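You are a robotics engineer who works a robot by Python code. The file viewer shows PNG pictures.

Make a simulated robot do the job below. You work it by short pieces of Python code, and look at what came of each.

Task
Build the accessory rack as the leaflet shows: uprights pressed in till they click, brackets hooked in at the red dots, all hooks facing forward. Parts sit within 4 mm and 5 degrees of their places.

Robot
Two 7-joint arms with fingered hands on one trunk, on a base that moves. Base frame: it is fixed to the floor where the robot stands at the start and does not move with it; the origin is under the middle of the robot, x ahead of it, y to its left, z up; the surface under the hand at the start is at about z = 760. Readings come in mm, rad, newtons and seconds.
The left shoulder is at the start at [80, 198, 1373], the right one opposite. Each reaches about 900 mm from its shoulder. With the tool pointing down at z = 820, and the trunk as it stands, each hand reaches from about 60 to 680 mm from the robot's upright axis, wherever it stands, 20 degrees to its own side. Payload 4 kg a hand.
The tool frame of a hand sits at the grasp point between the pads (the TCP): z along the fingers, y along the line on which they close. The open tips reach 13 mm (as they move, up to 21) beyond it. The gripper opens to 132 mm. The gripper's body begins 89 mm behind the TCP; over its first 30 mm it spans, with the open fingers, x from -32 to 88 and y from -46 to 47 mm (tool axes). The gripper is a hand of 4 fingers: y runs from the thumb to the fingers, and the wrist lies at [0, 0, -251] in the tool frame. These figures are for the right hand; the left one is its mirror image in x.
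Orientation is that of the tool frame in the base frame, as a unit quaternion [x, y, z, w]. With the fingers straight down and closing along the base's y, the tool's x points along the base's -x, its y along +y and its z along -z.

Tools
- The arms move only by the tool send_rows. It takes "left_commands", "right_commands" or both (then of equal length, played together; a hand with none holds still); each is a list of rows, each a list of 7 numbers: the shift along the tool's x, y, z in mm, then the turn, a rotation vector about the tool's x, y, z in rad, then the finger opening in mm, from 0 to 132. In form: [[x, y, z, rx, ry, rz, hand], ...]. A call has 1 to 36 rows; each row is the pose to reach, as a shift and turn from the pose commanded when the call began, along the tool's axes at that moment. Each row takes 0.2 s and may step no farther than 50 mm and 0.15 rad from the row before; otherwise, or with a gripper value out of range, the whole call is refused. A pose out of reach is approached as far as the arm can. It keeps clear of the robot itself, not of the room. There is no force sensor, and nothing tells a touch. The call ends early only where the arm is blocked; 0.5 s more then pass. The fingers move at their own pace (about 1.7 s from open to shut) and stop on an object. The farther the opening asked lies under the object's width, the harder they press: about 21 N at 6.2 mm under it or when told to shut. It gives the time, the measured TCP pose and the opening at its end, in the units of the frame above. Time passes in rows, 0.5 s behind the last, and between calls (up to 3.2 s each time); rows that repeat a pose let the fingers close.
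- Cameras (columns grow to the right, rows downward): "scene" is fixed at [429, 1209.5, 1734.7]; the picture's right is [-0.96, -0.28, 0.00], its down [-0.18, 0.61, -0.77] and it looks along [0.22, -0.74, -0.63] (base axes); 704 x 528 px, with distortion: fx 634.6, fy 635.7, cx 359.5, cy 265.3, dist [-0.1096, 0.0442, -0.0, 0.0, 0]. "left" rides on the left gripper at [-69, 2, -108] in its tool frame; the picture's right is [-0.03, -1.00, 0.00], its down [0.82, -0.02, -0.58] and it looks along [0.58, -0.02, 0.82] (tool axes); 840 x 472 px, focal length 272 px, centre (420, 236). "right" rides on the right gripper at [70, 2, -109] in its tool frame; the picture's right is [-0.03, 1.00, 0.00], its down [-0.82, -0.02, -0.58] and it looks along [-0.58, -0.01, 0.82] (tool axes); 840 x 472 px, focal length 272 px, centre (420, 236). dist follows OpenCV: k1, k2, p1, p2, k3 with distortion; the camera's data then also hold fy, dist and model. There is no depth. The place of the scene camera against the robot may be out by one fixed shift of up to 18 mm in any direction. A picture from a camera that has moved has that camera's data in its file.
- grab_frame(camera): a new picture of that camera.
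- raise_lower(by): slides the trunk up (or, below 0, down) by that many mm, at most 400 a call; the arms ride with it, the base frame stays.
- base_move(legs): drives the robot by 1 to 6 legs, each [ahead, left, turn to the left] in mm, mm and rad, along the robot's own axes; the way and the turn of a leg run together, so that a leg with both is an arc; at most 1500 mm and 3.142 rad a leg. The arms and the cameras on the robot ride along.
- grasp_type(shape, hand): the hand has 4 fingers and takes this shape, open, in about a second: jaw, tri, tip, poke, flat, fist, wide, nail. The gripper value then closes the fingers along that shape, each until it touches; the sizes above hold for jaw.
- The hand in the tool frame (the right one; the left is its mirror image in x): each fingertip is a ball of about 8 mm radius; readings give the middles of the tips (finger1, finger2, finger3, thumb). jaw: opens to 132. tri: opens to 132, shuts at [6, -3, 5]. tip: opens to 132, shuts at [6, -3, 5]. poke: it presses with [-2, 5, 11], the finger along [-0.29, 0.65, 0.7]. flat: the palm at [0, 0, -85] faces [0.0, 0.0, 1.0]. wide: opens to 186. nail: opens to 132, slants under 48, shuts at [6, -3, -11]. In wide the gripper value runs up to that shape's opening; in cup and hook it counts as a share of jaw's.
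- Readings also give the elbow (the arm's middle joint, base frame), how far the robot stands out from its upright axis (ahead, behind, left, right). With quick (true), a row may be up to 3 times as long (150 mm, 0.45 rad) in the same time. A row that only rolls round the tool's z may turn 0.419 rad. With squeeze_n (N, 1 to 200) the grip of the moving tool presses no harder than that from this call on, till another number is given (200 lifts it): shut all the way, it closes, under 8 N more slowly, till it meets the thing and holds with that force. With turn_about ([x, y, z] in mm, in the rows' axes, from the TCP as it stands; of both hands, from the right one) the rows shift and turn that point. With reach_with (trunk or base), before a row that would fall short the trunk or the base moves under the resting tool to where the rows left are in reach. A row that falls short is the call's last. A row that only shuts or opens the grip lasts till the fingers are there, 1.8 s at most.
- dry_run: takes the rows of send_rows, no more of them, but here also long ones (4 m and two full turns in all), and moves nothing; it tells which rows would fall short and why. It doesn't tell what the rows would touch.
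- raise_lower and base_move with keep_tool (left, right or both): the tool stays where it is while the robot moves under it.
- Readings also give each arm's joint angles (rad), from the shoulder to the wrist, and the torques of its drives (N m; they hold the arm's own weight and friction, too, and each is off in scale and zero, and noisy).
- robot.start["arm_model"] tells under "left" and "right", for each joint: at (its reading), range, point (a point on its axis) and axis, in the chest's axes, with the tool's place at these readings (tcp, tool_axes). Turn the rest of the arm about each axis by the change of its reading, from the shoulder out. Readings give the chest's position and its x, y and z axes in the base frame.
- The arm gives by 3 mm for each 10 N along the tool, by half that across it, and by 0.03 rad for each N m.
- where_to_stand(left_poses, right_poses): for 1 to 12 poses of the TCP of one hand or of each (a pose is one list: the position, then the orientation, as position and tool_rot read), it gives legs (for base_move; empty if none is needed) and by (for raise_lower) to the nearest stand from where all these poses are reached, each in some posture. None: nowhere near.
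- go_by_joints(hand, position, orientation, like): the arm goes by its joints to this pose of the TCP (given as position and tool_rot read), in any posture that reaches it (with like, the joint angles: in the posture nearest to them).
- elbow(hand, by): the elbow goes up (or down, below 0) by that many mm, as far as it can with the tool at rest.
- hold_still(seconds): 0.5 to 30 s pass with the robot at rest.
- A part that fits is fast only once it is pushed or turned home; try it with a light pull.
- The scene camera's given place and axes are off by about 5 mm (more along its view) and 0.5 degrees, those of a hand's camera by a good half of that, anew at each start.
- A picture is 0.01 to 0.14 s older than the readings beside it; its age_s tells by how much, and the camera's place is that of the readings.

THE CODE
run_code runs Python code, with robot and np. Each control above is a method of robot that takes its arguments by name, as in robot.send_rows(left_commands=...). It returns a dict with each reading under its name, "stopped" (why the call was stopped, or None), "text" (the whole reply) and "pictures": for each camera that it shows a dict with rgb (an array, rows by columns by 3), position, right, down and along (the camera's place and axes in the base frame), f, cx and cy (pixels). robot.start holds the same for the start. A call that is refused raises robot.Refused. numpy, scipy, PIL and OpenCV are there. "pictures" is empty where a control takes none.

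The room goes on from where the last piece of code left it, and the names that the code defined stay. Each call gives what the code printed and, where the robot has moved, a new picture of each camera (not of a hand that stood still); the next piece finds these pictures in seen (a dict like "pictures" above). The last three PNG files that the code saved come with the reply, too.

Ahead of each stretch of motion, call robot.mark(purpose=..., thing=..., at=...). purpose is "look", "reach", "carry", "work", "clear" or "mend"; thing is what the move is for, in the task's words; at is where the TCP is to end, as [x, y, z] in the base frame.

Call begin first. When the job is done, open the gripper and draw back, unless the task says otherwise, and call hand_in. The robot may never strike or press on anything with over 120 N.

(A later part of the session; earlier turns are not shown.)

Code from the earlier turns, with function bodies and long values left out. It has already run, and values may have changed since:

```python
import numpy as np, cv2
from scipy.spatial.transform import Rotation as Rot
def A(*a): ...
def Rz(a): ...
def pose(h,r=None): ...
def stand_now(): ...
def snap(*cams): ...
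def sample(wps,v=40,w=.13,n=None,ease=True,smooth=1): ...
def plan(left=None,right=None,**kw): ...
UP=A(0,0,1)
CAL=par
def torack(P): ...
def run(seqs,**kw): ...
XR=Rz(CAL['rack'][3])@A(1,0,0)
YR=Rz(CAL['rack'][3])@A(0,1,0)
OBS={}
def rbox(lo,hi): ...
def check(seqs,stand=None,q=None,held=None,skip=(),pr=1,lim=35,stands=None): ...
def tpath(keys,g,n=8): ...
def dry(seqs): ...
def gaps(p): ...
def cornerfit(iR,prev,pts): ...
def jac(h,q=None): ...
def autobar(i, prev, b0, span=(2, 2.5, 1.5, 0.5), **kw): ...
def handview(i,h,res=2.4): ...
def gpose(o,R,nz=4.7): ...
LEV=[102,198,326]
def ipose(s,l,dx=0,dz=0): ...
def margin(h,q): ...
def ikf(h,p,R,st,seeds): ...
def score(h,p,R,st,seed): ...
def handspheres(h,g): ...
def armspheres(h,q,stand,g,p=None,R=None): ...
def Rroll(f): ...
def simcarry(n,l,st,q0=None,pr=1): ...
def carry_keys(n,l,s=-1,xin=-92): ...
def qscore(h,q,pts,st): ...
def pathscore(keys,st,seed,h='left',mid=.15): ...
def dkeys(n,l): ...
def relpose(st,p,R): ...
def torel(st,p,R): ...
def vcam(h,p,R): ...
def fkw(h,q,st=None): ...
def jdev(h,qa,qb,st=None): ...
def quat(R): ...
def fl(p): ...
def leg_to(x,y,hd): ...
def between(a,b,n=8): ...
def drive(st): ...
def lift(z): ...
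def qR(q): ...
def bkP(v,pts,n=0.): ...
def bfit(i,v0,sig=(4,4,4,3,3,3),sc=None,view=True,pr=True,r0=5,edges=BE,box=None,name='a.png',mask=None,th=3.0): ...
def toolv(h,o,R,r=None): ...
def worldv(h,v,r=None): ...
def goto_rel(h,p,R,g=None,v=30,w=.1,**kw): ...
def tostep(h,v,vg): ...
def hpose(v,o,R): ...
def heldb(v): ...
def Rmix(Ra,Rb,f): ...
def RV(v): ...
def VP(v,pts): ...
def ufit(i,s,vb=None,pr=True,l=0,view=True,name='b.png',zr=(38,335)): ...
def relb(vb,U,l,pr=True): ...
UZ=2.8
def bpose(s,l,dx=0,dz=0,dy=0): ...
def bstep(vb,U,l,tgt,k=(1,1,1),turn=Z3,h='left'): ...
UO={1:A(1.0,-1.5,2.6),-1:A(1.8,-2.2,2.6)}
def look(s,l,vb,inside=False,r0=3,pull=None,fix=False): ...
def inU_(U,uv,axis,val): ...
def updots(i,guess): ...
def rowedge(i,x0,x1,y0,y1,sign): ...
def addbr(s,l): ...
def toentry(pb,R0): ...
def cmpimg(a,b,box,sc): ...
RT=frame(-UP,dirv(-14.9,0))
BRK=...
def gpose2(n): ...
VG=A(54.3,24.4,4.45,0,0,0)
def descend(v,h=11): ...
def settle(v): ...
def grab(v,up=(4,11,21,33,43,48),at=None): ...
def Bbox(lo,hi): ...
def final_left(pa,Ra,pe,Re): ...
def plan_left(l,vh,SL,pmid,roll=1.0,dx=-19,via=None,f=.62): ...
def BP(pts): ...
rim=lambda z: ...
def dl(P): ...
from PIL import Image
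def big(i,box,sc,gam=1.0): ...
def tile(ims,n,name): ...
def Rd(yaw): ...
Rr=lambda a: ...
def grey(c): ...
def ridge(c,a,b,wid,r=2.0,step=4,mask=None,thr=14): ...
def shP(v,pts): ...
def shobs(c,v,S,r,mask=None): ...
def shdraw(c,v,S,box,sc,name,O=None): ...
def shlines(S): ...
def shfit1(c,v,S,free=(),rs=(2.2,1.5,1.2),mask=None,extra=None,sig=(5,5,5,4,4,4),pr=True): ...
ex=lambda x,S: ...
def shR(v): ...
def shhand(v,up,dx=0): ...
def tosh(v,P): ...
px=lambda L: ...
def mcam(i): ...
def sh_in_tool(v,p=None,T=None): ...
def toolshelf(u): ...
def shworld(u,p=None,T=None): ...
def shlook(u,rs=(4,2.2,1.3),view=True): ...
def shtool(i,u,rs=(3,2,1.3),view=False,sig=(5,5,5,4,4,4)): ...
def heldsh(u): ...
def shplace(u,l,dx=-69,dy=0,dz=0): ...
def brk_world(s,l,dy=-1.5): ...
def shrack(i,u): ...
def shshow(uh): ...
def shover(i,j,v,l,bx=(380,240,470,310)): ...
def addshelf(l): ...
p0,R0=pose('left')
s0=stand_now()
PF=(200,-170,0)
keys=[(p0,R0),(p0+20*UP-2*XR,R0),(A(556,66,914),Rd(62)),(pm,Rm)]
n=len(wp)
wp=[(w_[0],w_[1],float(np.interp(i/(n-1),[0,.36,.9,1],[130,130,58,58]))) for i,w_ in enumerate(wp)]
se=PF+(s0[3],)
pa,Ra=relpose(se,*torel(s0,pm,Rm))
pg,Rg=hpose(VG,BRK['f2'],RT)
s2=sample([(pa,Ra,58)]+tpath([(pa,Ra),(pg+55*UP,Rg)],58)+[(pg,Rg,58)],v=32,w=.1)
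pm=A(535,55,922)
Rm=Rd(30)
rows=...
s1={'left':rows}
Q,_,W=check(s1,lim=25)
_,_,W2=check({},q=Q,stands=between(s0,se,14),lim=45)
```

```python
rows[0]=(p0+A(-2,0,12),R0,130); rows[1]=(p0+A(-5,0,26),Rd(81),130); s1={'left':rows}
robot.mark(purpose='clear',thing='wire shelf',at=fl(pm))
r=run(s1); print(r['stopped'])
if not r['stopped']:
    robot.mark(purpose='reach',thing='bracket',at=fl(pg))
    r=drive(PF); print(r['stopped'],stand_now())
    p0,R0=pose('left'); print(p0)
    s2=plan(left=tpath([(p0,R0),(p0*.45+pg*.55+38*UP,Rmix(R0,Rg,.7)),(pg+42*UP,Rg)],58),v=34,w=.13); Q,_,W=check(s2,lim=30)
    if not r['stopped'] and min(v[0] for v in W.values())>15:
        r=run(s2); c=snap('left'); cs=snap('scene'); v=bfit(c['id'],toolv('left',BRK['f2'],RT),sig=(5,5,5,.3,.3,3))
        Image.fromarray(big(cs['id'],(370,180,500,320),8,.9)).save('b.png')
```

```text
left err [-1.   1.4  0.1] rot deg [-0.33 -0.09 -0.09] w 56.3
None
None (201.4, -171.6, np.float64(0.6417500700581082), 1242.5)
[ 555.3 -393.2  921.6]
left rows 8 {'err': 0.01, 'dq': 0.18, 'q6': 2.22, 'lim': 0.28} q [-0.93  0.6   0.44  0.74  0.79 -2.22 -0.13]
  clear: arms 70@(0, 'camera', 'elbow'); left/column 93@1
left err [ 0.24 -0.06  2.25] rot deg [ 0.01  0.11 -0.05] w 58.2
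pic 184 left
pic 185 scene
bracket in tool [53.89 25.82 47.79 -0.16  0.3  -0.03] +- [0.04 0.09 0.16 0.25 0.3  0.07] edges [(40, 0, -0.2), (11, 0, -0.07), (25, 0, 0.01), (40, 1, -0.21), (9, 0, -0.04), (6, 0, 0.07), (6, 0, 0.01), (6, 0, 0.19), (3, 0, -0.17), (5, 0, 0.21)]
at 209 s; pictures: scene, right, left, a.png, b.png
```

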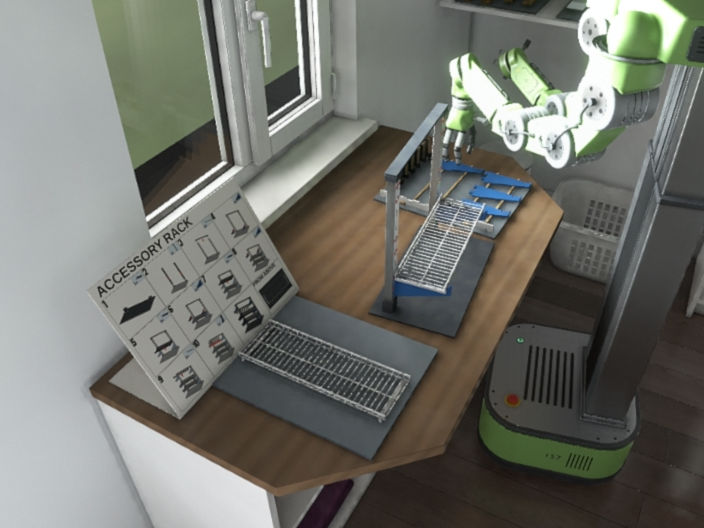

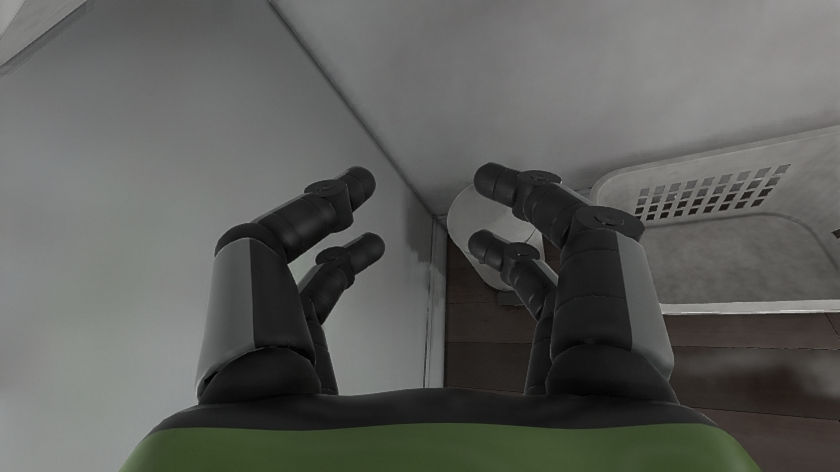

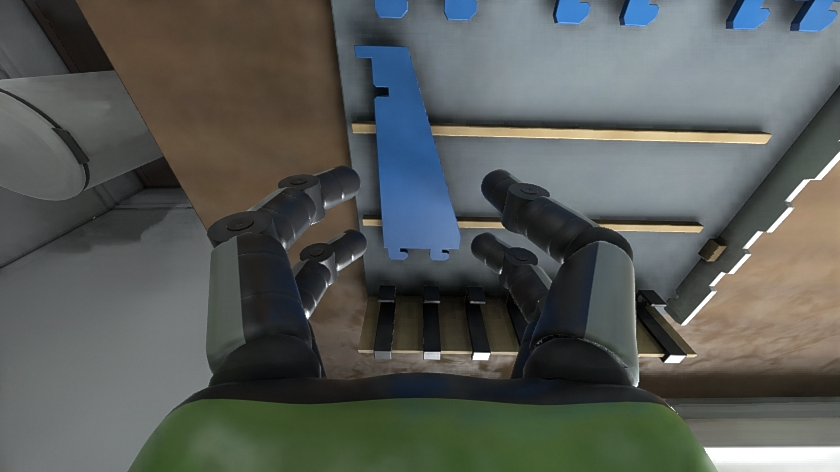

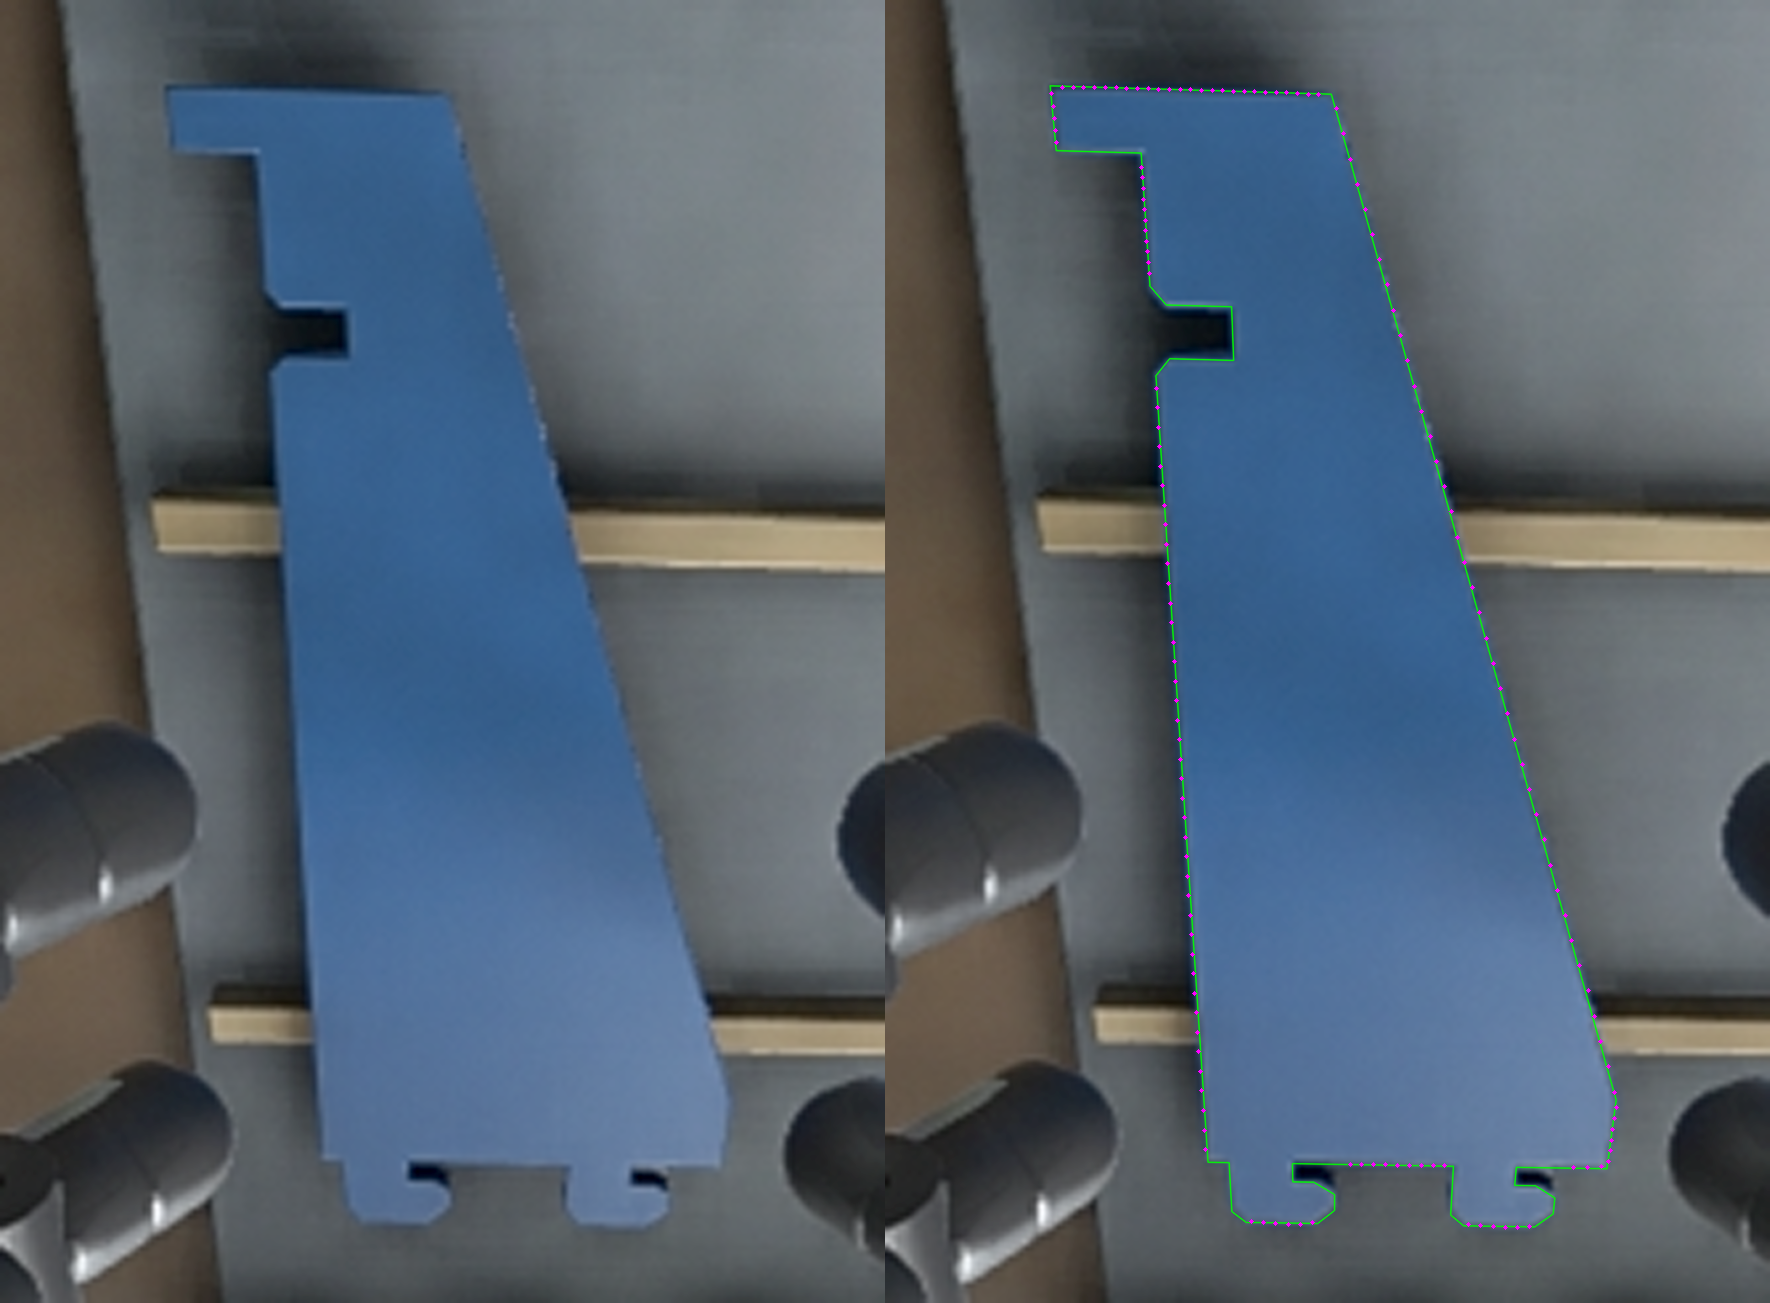

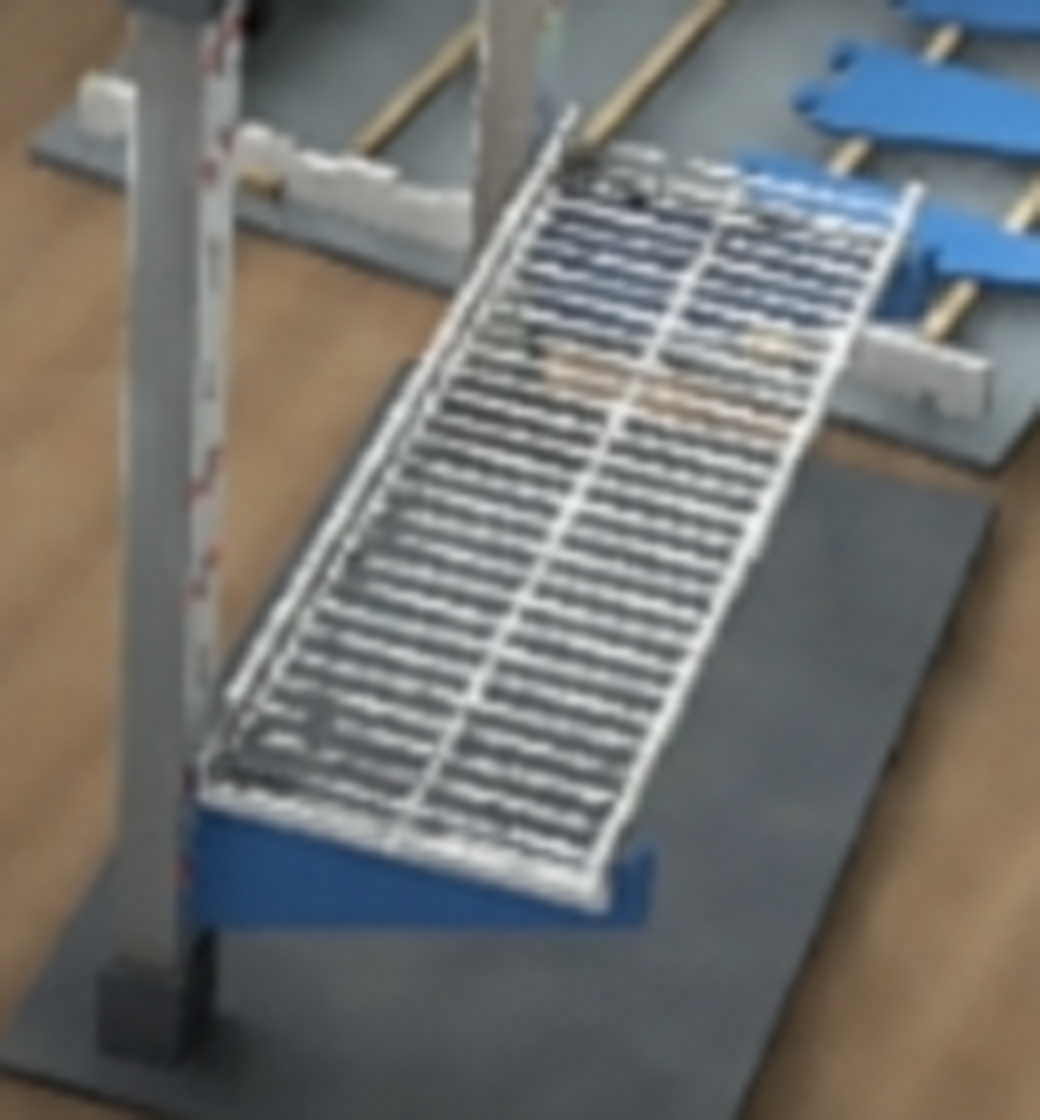

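```python
v=descend(v); v=settle(v)
```

```text
left p [ 622.4 -419.8  794. ] err [1.42 0.32 2.39] rot deg [-0.08  0.24  0.05] w 58.2
pic 186 left
bracket in tool [53.28 25.   16.11  0.32 -0.    0.14] +- [0.03 0.08 0.12 0.21 0.24 0.07] edges [(40, 0, -0.27), (13, 0, -0.11), (31, 0, 0.04), (40, 1, -0.3), (11, 0, 0.03), (7, 0, -0.05), (7, 0, -0.05), (6, 0, 0.21), (4, 0, 0.04), (6, 0, 0.22)]
left p [ 620.9 -421.3  782. ] err [ 1.   -0.92  1.91] rot deg [-0.08  0.24  0.19] w 58.2
pic 187 left
bracket in tool [54.96 24.04  5.21  0.36  0.07  0.11] +- [0.06 0.08 0.12 0.19 0.22 0.07] edges [(40, 0, -0.3), (14, 0, -0.08), (33, 1, 0.17), (40, 1, -0.36), (11, 0, -0.07), (7, 0, -0.04), (7, 0, -0.03), (6, 0, 0.24), (4, 0, 0.04), (7, 0, 0.17)]
at 211 s; pictures: scene, left, a.png
```

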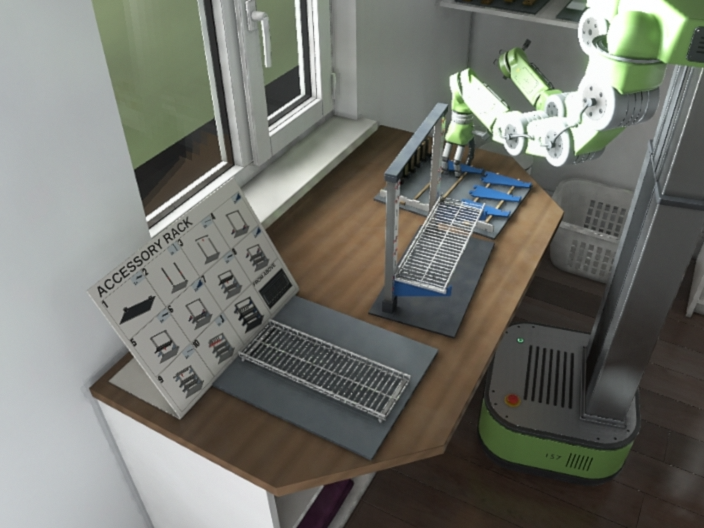

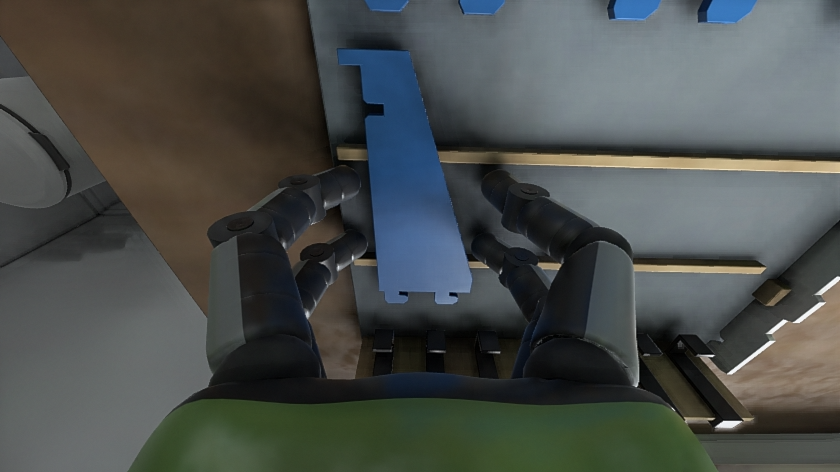

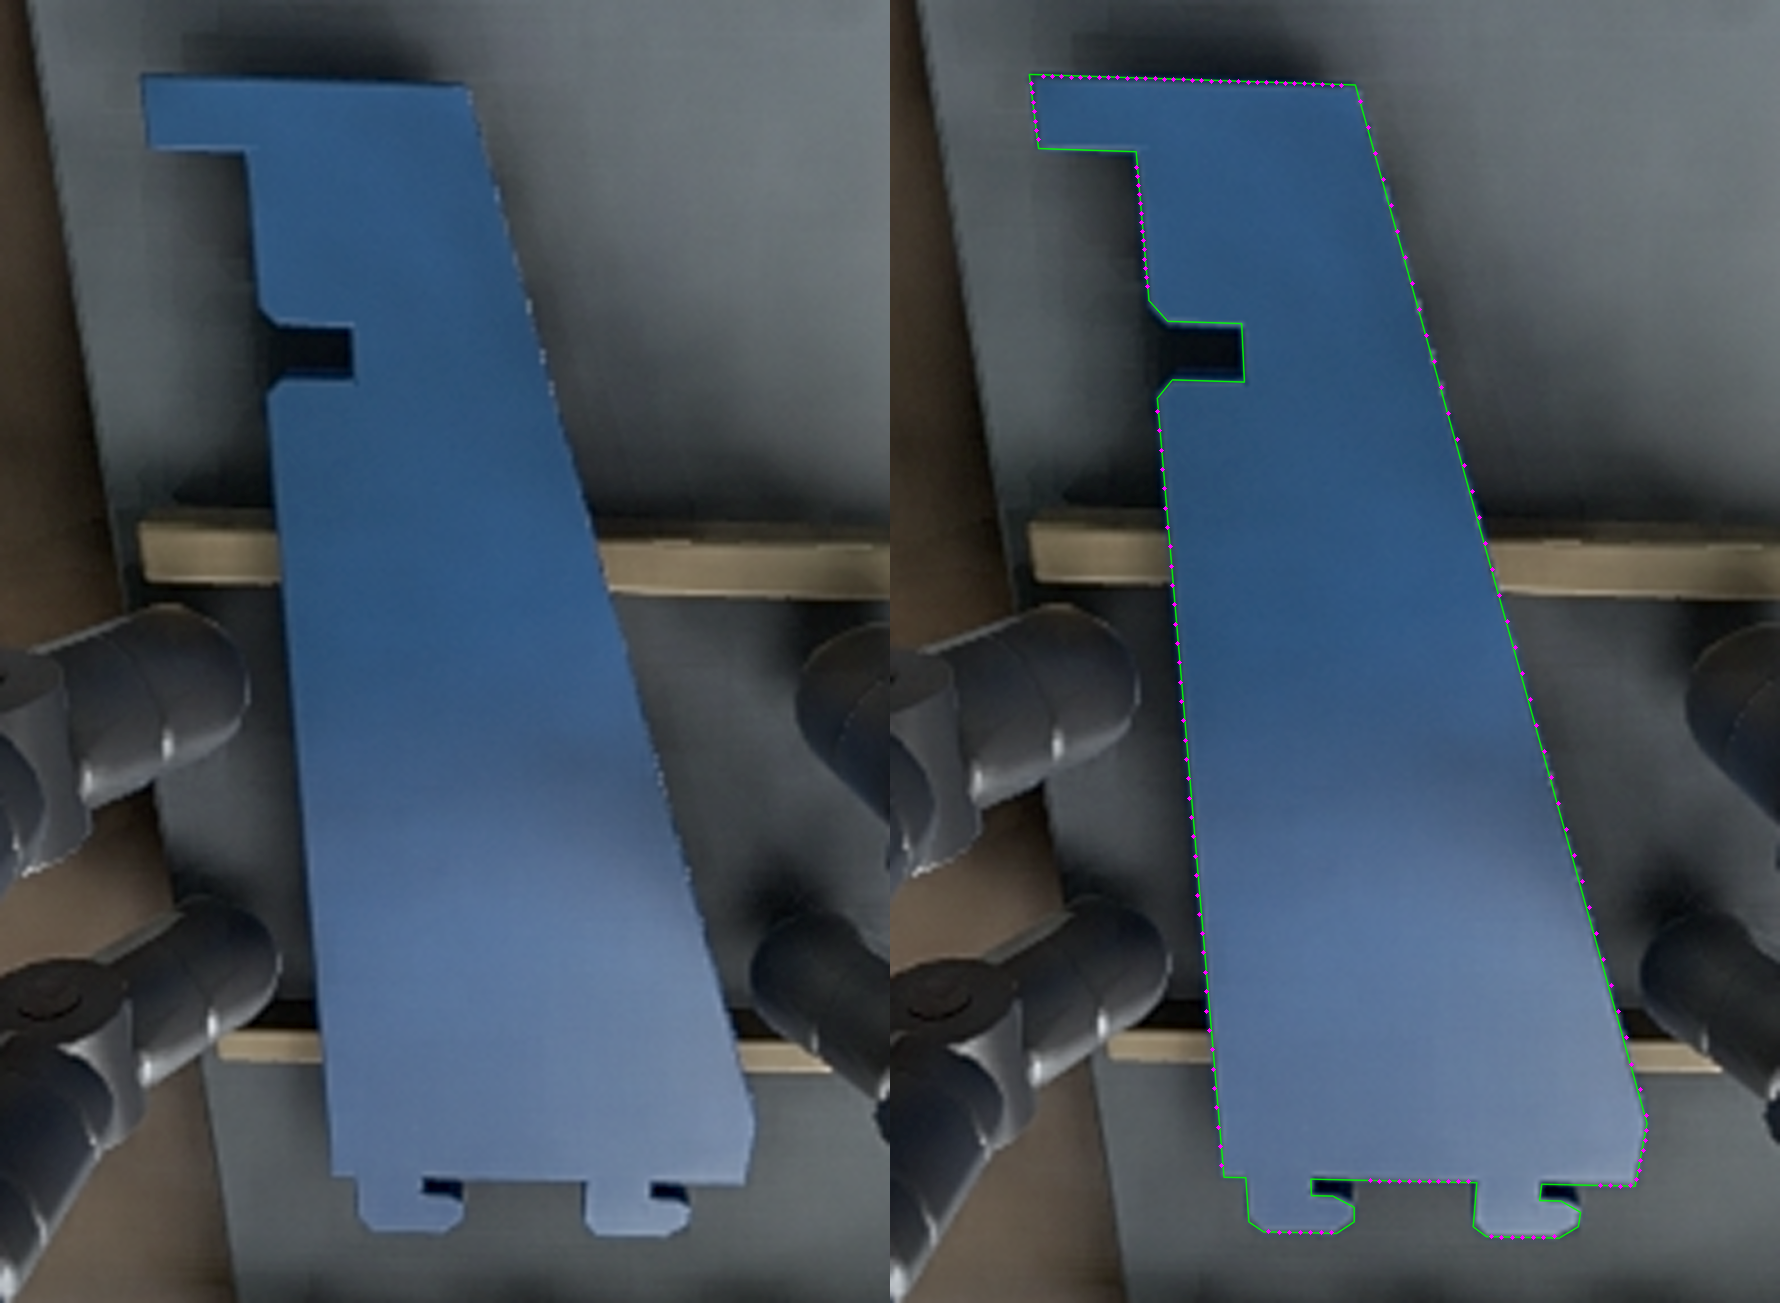

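```python
vh0=A(53.6,27.2,4.9,-.4,.1,5.4)
vg,v=grab(v,at=hpose(vh0,*bpose(-1,1,-19,8))[0])
```

```text
left p [ 620.8 -421.1  781.5] err [ 0.43 -0.87  2.09] rot deg [-0.11  0.02  0.3 ] w 36.2
[[-17.7, 24.6, 5.2], [17.8, 28.6, 5.0], [18.1, -30.2, 4.9], [-17.7, -22.9, 5.1]]
pic 188 left
bracket in tool [54.81 26.94  4.36 -0.01  0.15  6.89] +- [0.07 0.07 0.12 0.18 0.17 0.05] edges [(30, 0, -0.3), (13, 0, -0.1), (33, 1, 0.24), (29, 0, -0.14), (11, 0, -0.14), (8, 0, 0.03), (7, 0, 0.1), (6, 0, 0.08), (4, 0, -0.15), (7, 0, 0.13)]
left p [ 621.7 -419.9  828.5] err [1.33 0.33 1.09] rot deg [-0.1   0.13  0.3 ] w 36.1
pic 189 left
bracket in tool [54.98 26.76  4.33 -0.06  0.34  6.75] +- [0.07 0.08 0.12 0.19 0.17 0.05] edges [(30, 0, -0.22), (13, 0, 0.05), (33, 1, 0.17), (29, 0, -0.01), (11, 0, -0.12), (8, 0, 0.02), (7, 0, 0.04), (6, 0, 0.22), (4, 0, -0.06), (7, 0, 0.02)]
at 214 s; pictures: scene, left, b.png, a.png
```

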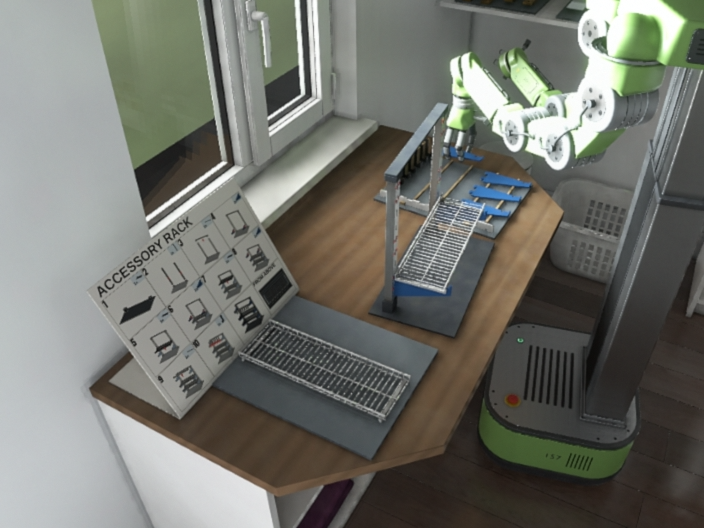

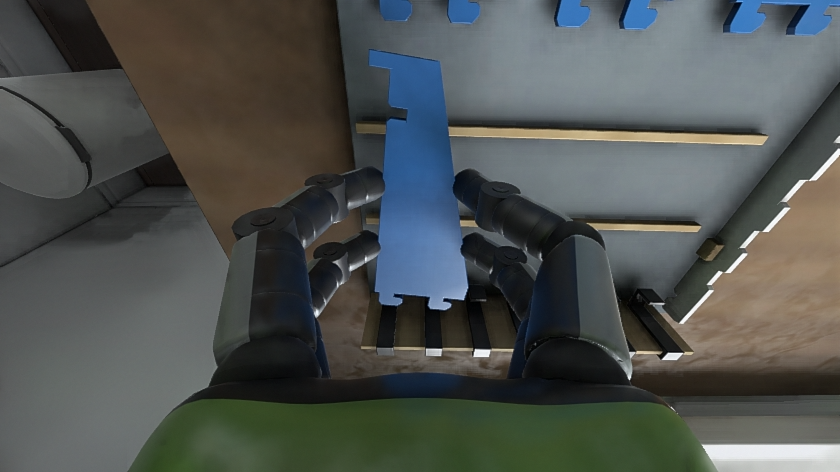

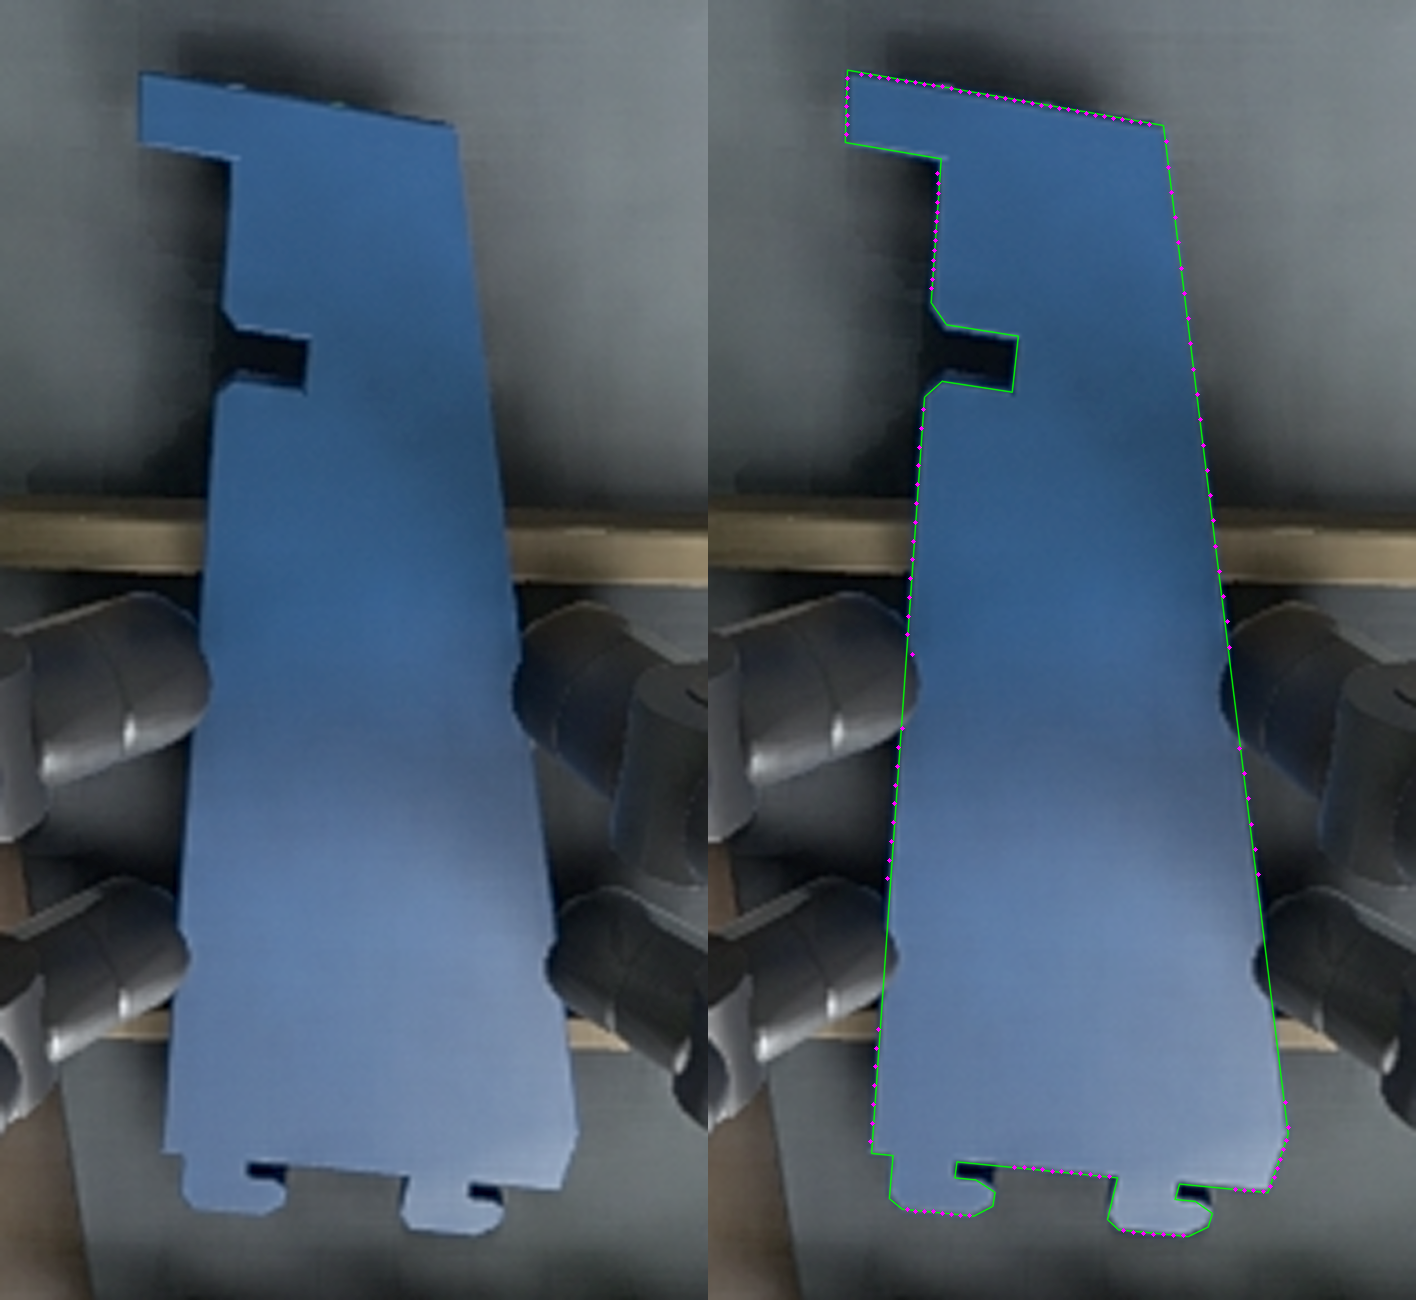

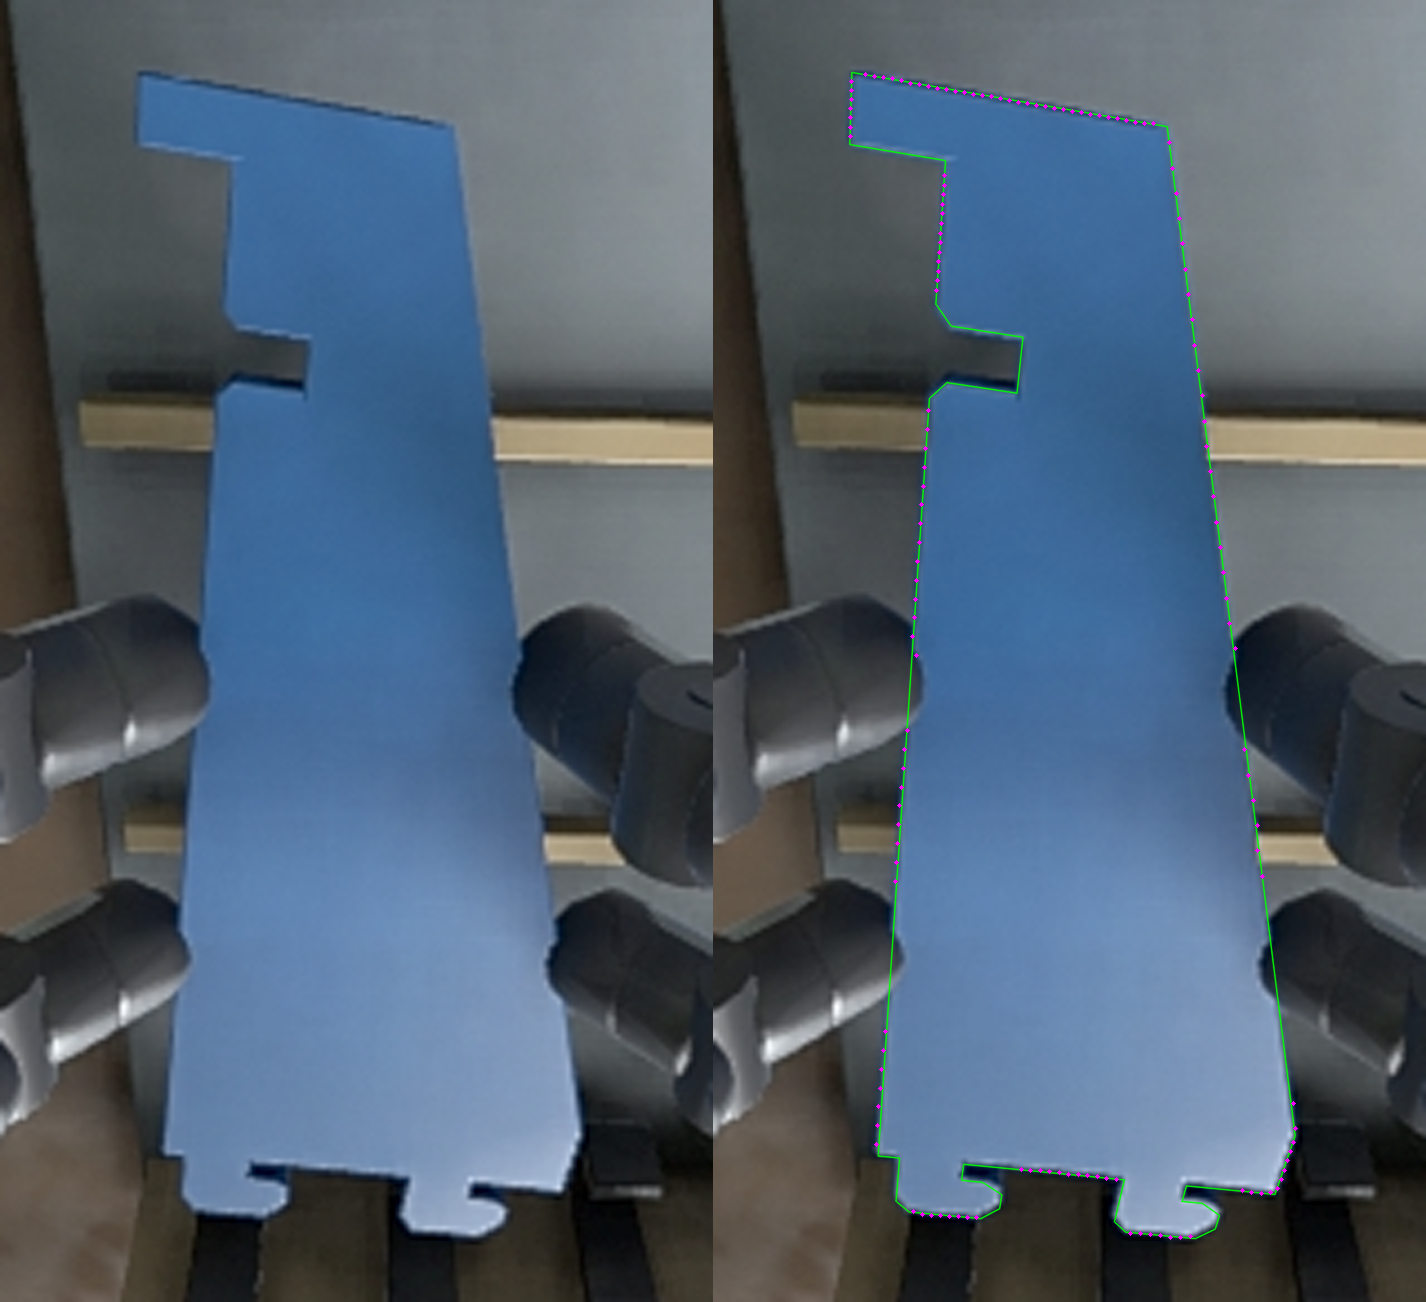

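```python
vh=v.copy()
def prepose(vh,s,l,dx=-19,dz=8,roll=1.0):
    o,R=bpose(s,l,dx,dz); o=o+Rz(CAL['rack'][3])@(UO[s]*A(1,1,0)); R=Rot.from_rotvec(XR*np.radians(roll)).as_matrix()@R
    return hpose(vh,o,R)
def right_keys(pa,Ra,pe,Re,xin=518):
    z=pe[2]+8
    return [(pa,Ra),(A(xin+2,pa[1]*.72+pe[1]*.28,pa[2]*.4+z*.6),Rmix(Ra,Re,.36)),(A(xin,pa[1]*.38+pe[1]*.62,z),Rmix(Ra,Re,.75)),(pe-10*XR-32*YR+6*UP,Rmix(Ra,Re,.97)),(pe,Re)]
p0,R0=pose('left'); s0=stand_now(); H={'left':heldb(vh)}
pe,Re=prepose(vh,-1,1); print(pe,torack(pe))
for PR in [(110,-100,5,1290),(130,-95,5,1290),(150,-100,8,1290)]:
    print(PR)
    sm=tuple(s0[:3])+(PR[3],)
    Q,_,_=check({},stands=between(sm,PR,6),held=H,lim=40)
    pa,Ra=relpose(PR,*torel(s0,p0,R0))
    s2=sample([(pa,Ra,0)]+tpath(right_keys(pa,Ra,pe,Re),0),v=34,w=.11); Q2,_,_=check({'left':s2},stand=PR,q=Q,held=H,lim=30)
    ps,Rs=prepose(vh,-1,1,0,0); Q3,_,_=check({'left':[(ps,Rs,40),(ps,Rs,58)]},stand=PR,q=Q2,lim=30)
    pg,Rg=hpose(VG,BRK['n2'],RT); print(np.round(pathscore([(pg+45*UP,Rg),(pg,Rg)],PR,Q['left']),2))
```

```text
[548.39 -70.98 955.01] [ -83.91 -145.65  188.77]
(110, -100, 5, 1290)
  clear: arms 92@(5, 'elbow', 'upper')
left rows 17 {'err': 0.04, 'dq': 0.14, 'q6': 2.14, 'lim': 0.42} q [ 0.09 -0.08  0.68  0.95  2.45 -2.39 -0.58]
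  clear: left/held/upR 6@16; left/wrist/bar 25@6; left/finger/rimF0 25@16; left/palm/rimF0 29@16; left/finger/shf0 29@16; left/column 41@12; arms 103@(0, 'elbow', 'upper')
left rows 2 {'err': 0.0, 'dq': 0.0, 'q6': 2.36, 'lim': 0.45} q [ 0.08  0.01  0.62  0.87  2.42 -2.36 -0.64]
  clear: left/finger/shf0 12@1; left/wrist/upL 15@0; left/finger/upR 24@1; left/finger/br-10 24@1; left/finger/rimF0 24@1; left/palm/shf0 25@0; left/finger/rimB0 26@1; left/palm/rimB0 28@0; left/forearm/rimF0 29@0; left/column 85@0; arms 214@(0, 'upper', 'upper')
[0.86 1.24 0.23 1.49 2.44 0.58]
(130, -95, 5, 1290)
  clear: arms 92@(4, 'elbow', 'upper')
left rows 17 {'err': 0.05, 'dq': 0.15, 'q6': 2.13, 'lim': 0.42} q [ 0.09 -0.17  0.7   1.02  2.45 -2.38 -0.57]
  clear: left/held/upR 6@16; left/finger/rimF0 25@16; left/wrist/bar 25@5; left/palm/rimF0 29@16; left/finger/shf0 29@16; left/column 34@13; arms 102@(0, 'elbow', 'upper')
left rows 2 {'err': 0.0, 'dq': 0.0, 'q6': 2.36, 'lim': 0.44} q [ 0.08 -0.08  0.65  0.95  2.42 -2.36 -0.63]
  clear: left/finger/shf0 12@1; left/wrist/upL 15@0; left/finger/upR 24@1; left/finger/br-10 24@1; left/finger/rimF0 24@1; left/palm/shf0 25@0; left/finger/rimB0 26@1; left/forearm/rimF0 27@0; left/palm/rimB0 28@0; left/column 70@0; arms 212@(0, 'upper', 'upper')
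[0.82 1.18 0.3  1.54 2.36 0.54]
(150, -100, 8, 1290)
  clear: arms 92@(3, 'elbow', 'upper')
left rows 17 {'err': 0.06, 'dq': 0.17, 'q6': 2.15, 'lim': 0.4} q [ 0.05 -0.21  0.73  1.04  2.46 -2.4  -0.56]
  clear: left/held/upR 6@16; left/finger/rimF0 25@16; left/wrist/bar 27@5; left/palm/rimF0 29@16; left/finger/shf0 29@16; left/column 32@13; arms 101@(0, 'elbow', 'upper')
left rows 2 {'err': 0.0, 'dq': 0.0, 'q6': 2.37, 'lim': 0.43} q [ 0.03 -0.12  0.68  0.97  2.43 -2.37 -0.61]
  clear: left/finger/shf0 12@1; left/wrist/upL 15@0; left/finger/upR 24@1; left/finger/br-10 24@1; left/finger/rimF0 24@1; left/palm/shf0 25@0; left/finger/rimB0 26@1; left/forearm/rimF0 27@0; left/palm/rimB0 28@0; left/column 60@0; arms 212@(0, 'upper', 'upper')
[0.79 1.11 0.37 1.57 2.28 0.48]
at 214 s; pictures: none, as the robot has not moved
```

```python
def carry_right(vh,l,PR,xin=518,ok=14):
    H={'left':heldb(vh)}; pe,Re=prepose(vh,-1,l); robot.mark(purpose='carry',thing='bracket',at=fl(pe))
    if abs(PR[3]-stand_now()[3])>12:
        r=lift(PR[3])
        if r['stopped']: print(r['stopped']); return
    if np.hypot(*(A(PR[:2])-A(stand_now()[:2])))>12:
        r=drive(PR)
        if r['stopped']: print(r['stopped']); return
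    print(stand_now()); pa,Ra=pose('left')
    s2=plan(left=tpath(right_keys(pa,Ra,pe,Re,xin),0),v=34,w=.11); Q,_,W=check(s2,held=H,lim=30); dry(s2)
    bad=[k for k,x in W.items() if x[0]<ok and 'held/up' not in str(k)]
    if bad: print('NOT RUN',bad); return
    r=run(s2); print(r['stopped']); return r
print(list(W.keys())[:4])
r=carry_right(vh,1,(118,-100,5,1290))
if r: vb,U=look(-1,1,vh,pull=vh[2:5])
```

```text
[('left', 'column'), ('arms',)]
(118.3, -101.7, np.float64(4.968251610657147), 1291.8)
left rows 17 {'err': 0.04, 'dq': 0.15, 'q6': 2.14, 'lim': 0.4} q [ 0.1  -0.11  0.67  0.99  2.46 -2.4  -0.57]
  clear: left/held/upR 6@16; left/wrist/bar 25@6; left/finger/rimF0 25@16; left/palm/rimF0 29@16; left/finger/shf0 29@16; left/column 38@12; arms 102@(0, 'elbow', 'upper')
DRY ['every row is in reach']
NOT RUN [('left', 'held', 'upR')]
at 218 s; pictures: scene, right, left
```

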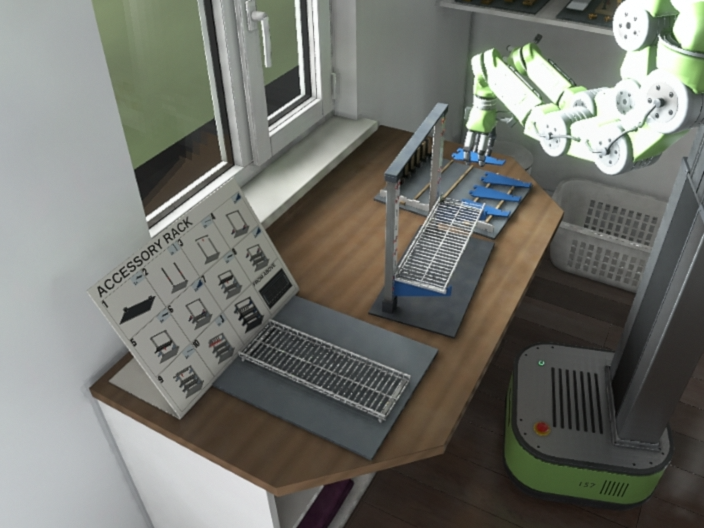

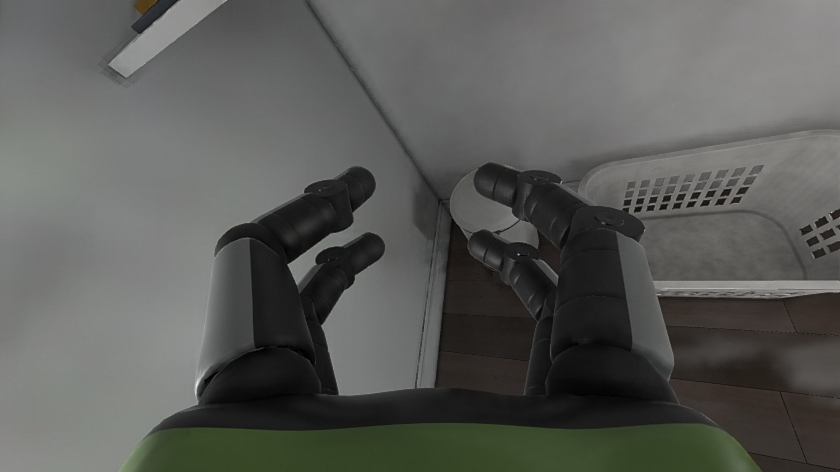

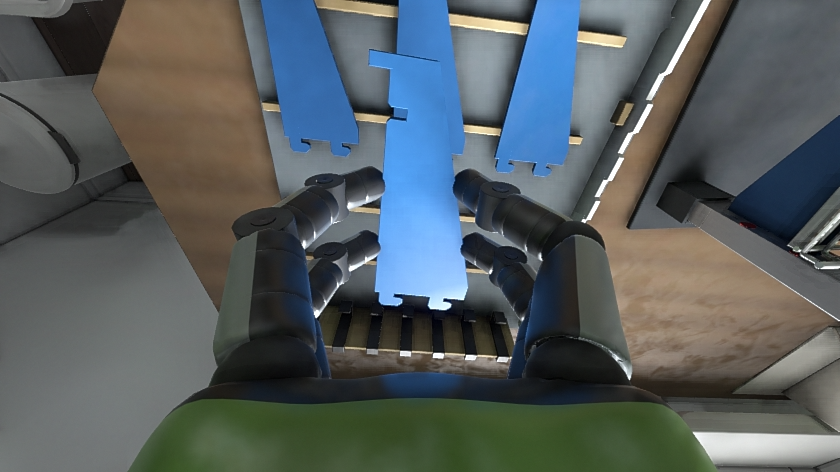

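```python
snap('left')
def isbad(W,ok): return [(k,round(x[0])) for k,x in W.items() if x[0]<(3 if 'held' in k and k[-1] in('upL','upR') else ok)]
def carry_right(vh,l,PR,xin=518,ok=14):
    H={'left':heldb(vh)}; pe,Re=prepose(vh,-1,l); robot.mark(purpose='carry',thing='bracket',at=fl(pe))
    if abs(PR[3]-stand_now()[3])>12:
        r=lift(PR[3])
        if r['stopped']: print(r['stopped']); return
    if np.hypot(*(A(PR[:2])-A(stand_now()[:2])))>12:
        r=drive(PR)
        if r['stopped']: print(r['stopped']); return
    print(stand_now()); pa,Ra=pose('left')
    s2=plan(left=tpath(right_keys(pa,Ra,pe,Re,xin),0),v=34,w=.11); Q,_,W=check(s2,held=H,lim=30); dry(s2)
    if isbad(W,ok): print('NOT RUN',isbad(W,ok)); return
    r=run(s2); print(r['stopped']); return r
r=carry_right(vh,1,(118,-100,5,1290))
if r: vb,U=look(-1,1,vh,pull=vh[2:5])
```

```text
pic 190 left
(118.3, -101.7, np.float64(4.968251610657147), 1291.8)
left rows 17 {'err': 0.04, 'dq': 0.15, 'q6': 2.14, 'lim': 0.4} q [ 0.1  -0.11  0.67  0.99  2.46 -2.4  -0.57]
  clear: left/held/upR 6@16; left/wrist/bar 25@6; left/finger/rimF0 25@16; left/palm/rimF0 29@16; left/finger/shf0 29@16; left/column 38@12; arms 102@(0, 'elbow', 'upper')
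DRY ['every row is in reach']
left err [0.11 1.58 1.59] rot deg [-0.07 -0.02  0.08] w 35.2
None
pic 191 left
in hand [55.09 27.42  5.71  0.25 -0.28  7.04]
upright: shift (rack axes) [-1.14  0.46 -0.15] turn [ 0.16  0.06 -0.73] +- [0.37 0.09 0.31 0.15 0.18 0.49] dots 4 edges 21 med 0.19
hooks (depth in, y, z over seat) [-6.74 -0.19 10.61] [-6.53  0.4  10.62] turn [ 1.06 -0.38  0.17] root gap 17.81 17.43
at 221 s; pictures: scene, left, b.png
```

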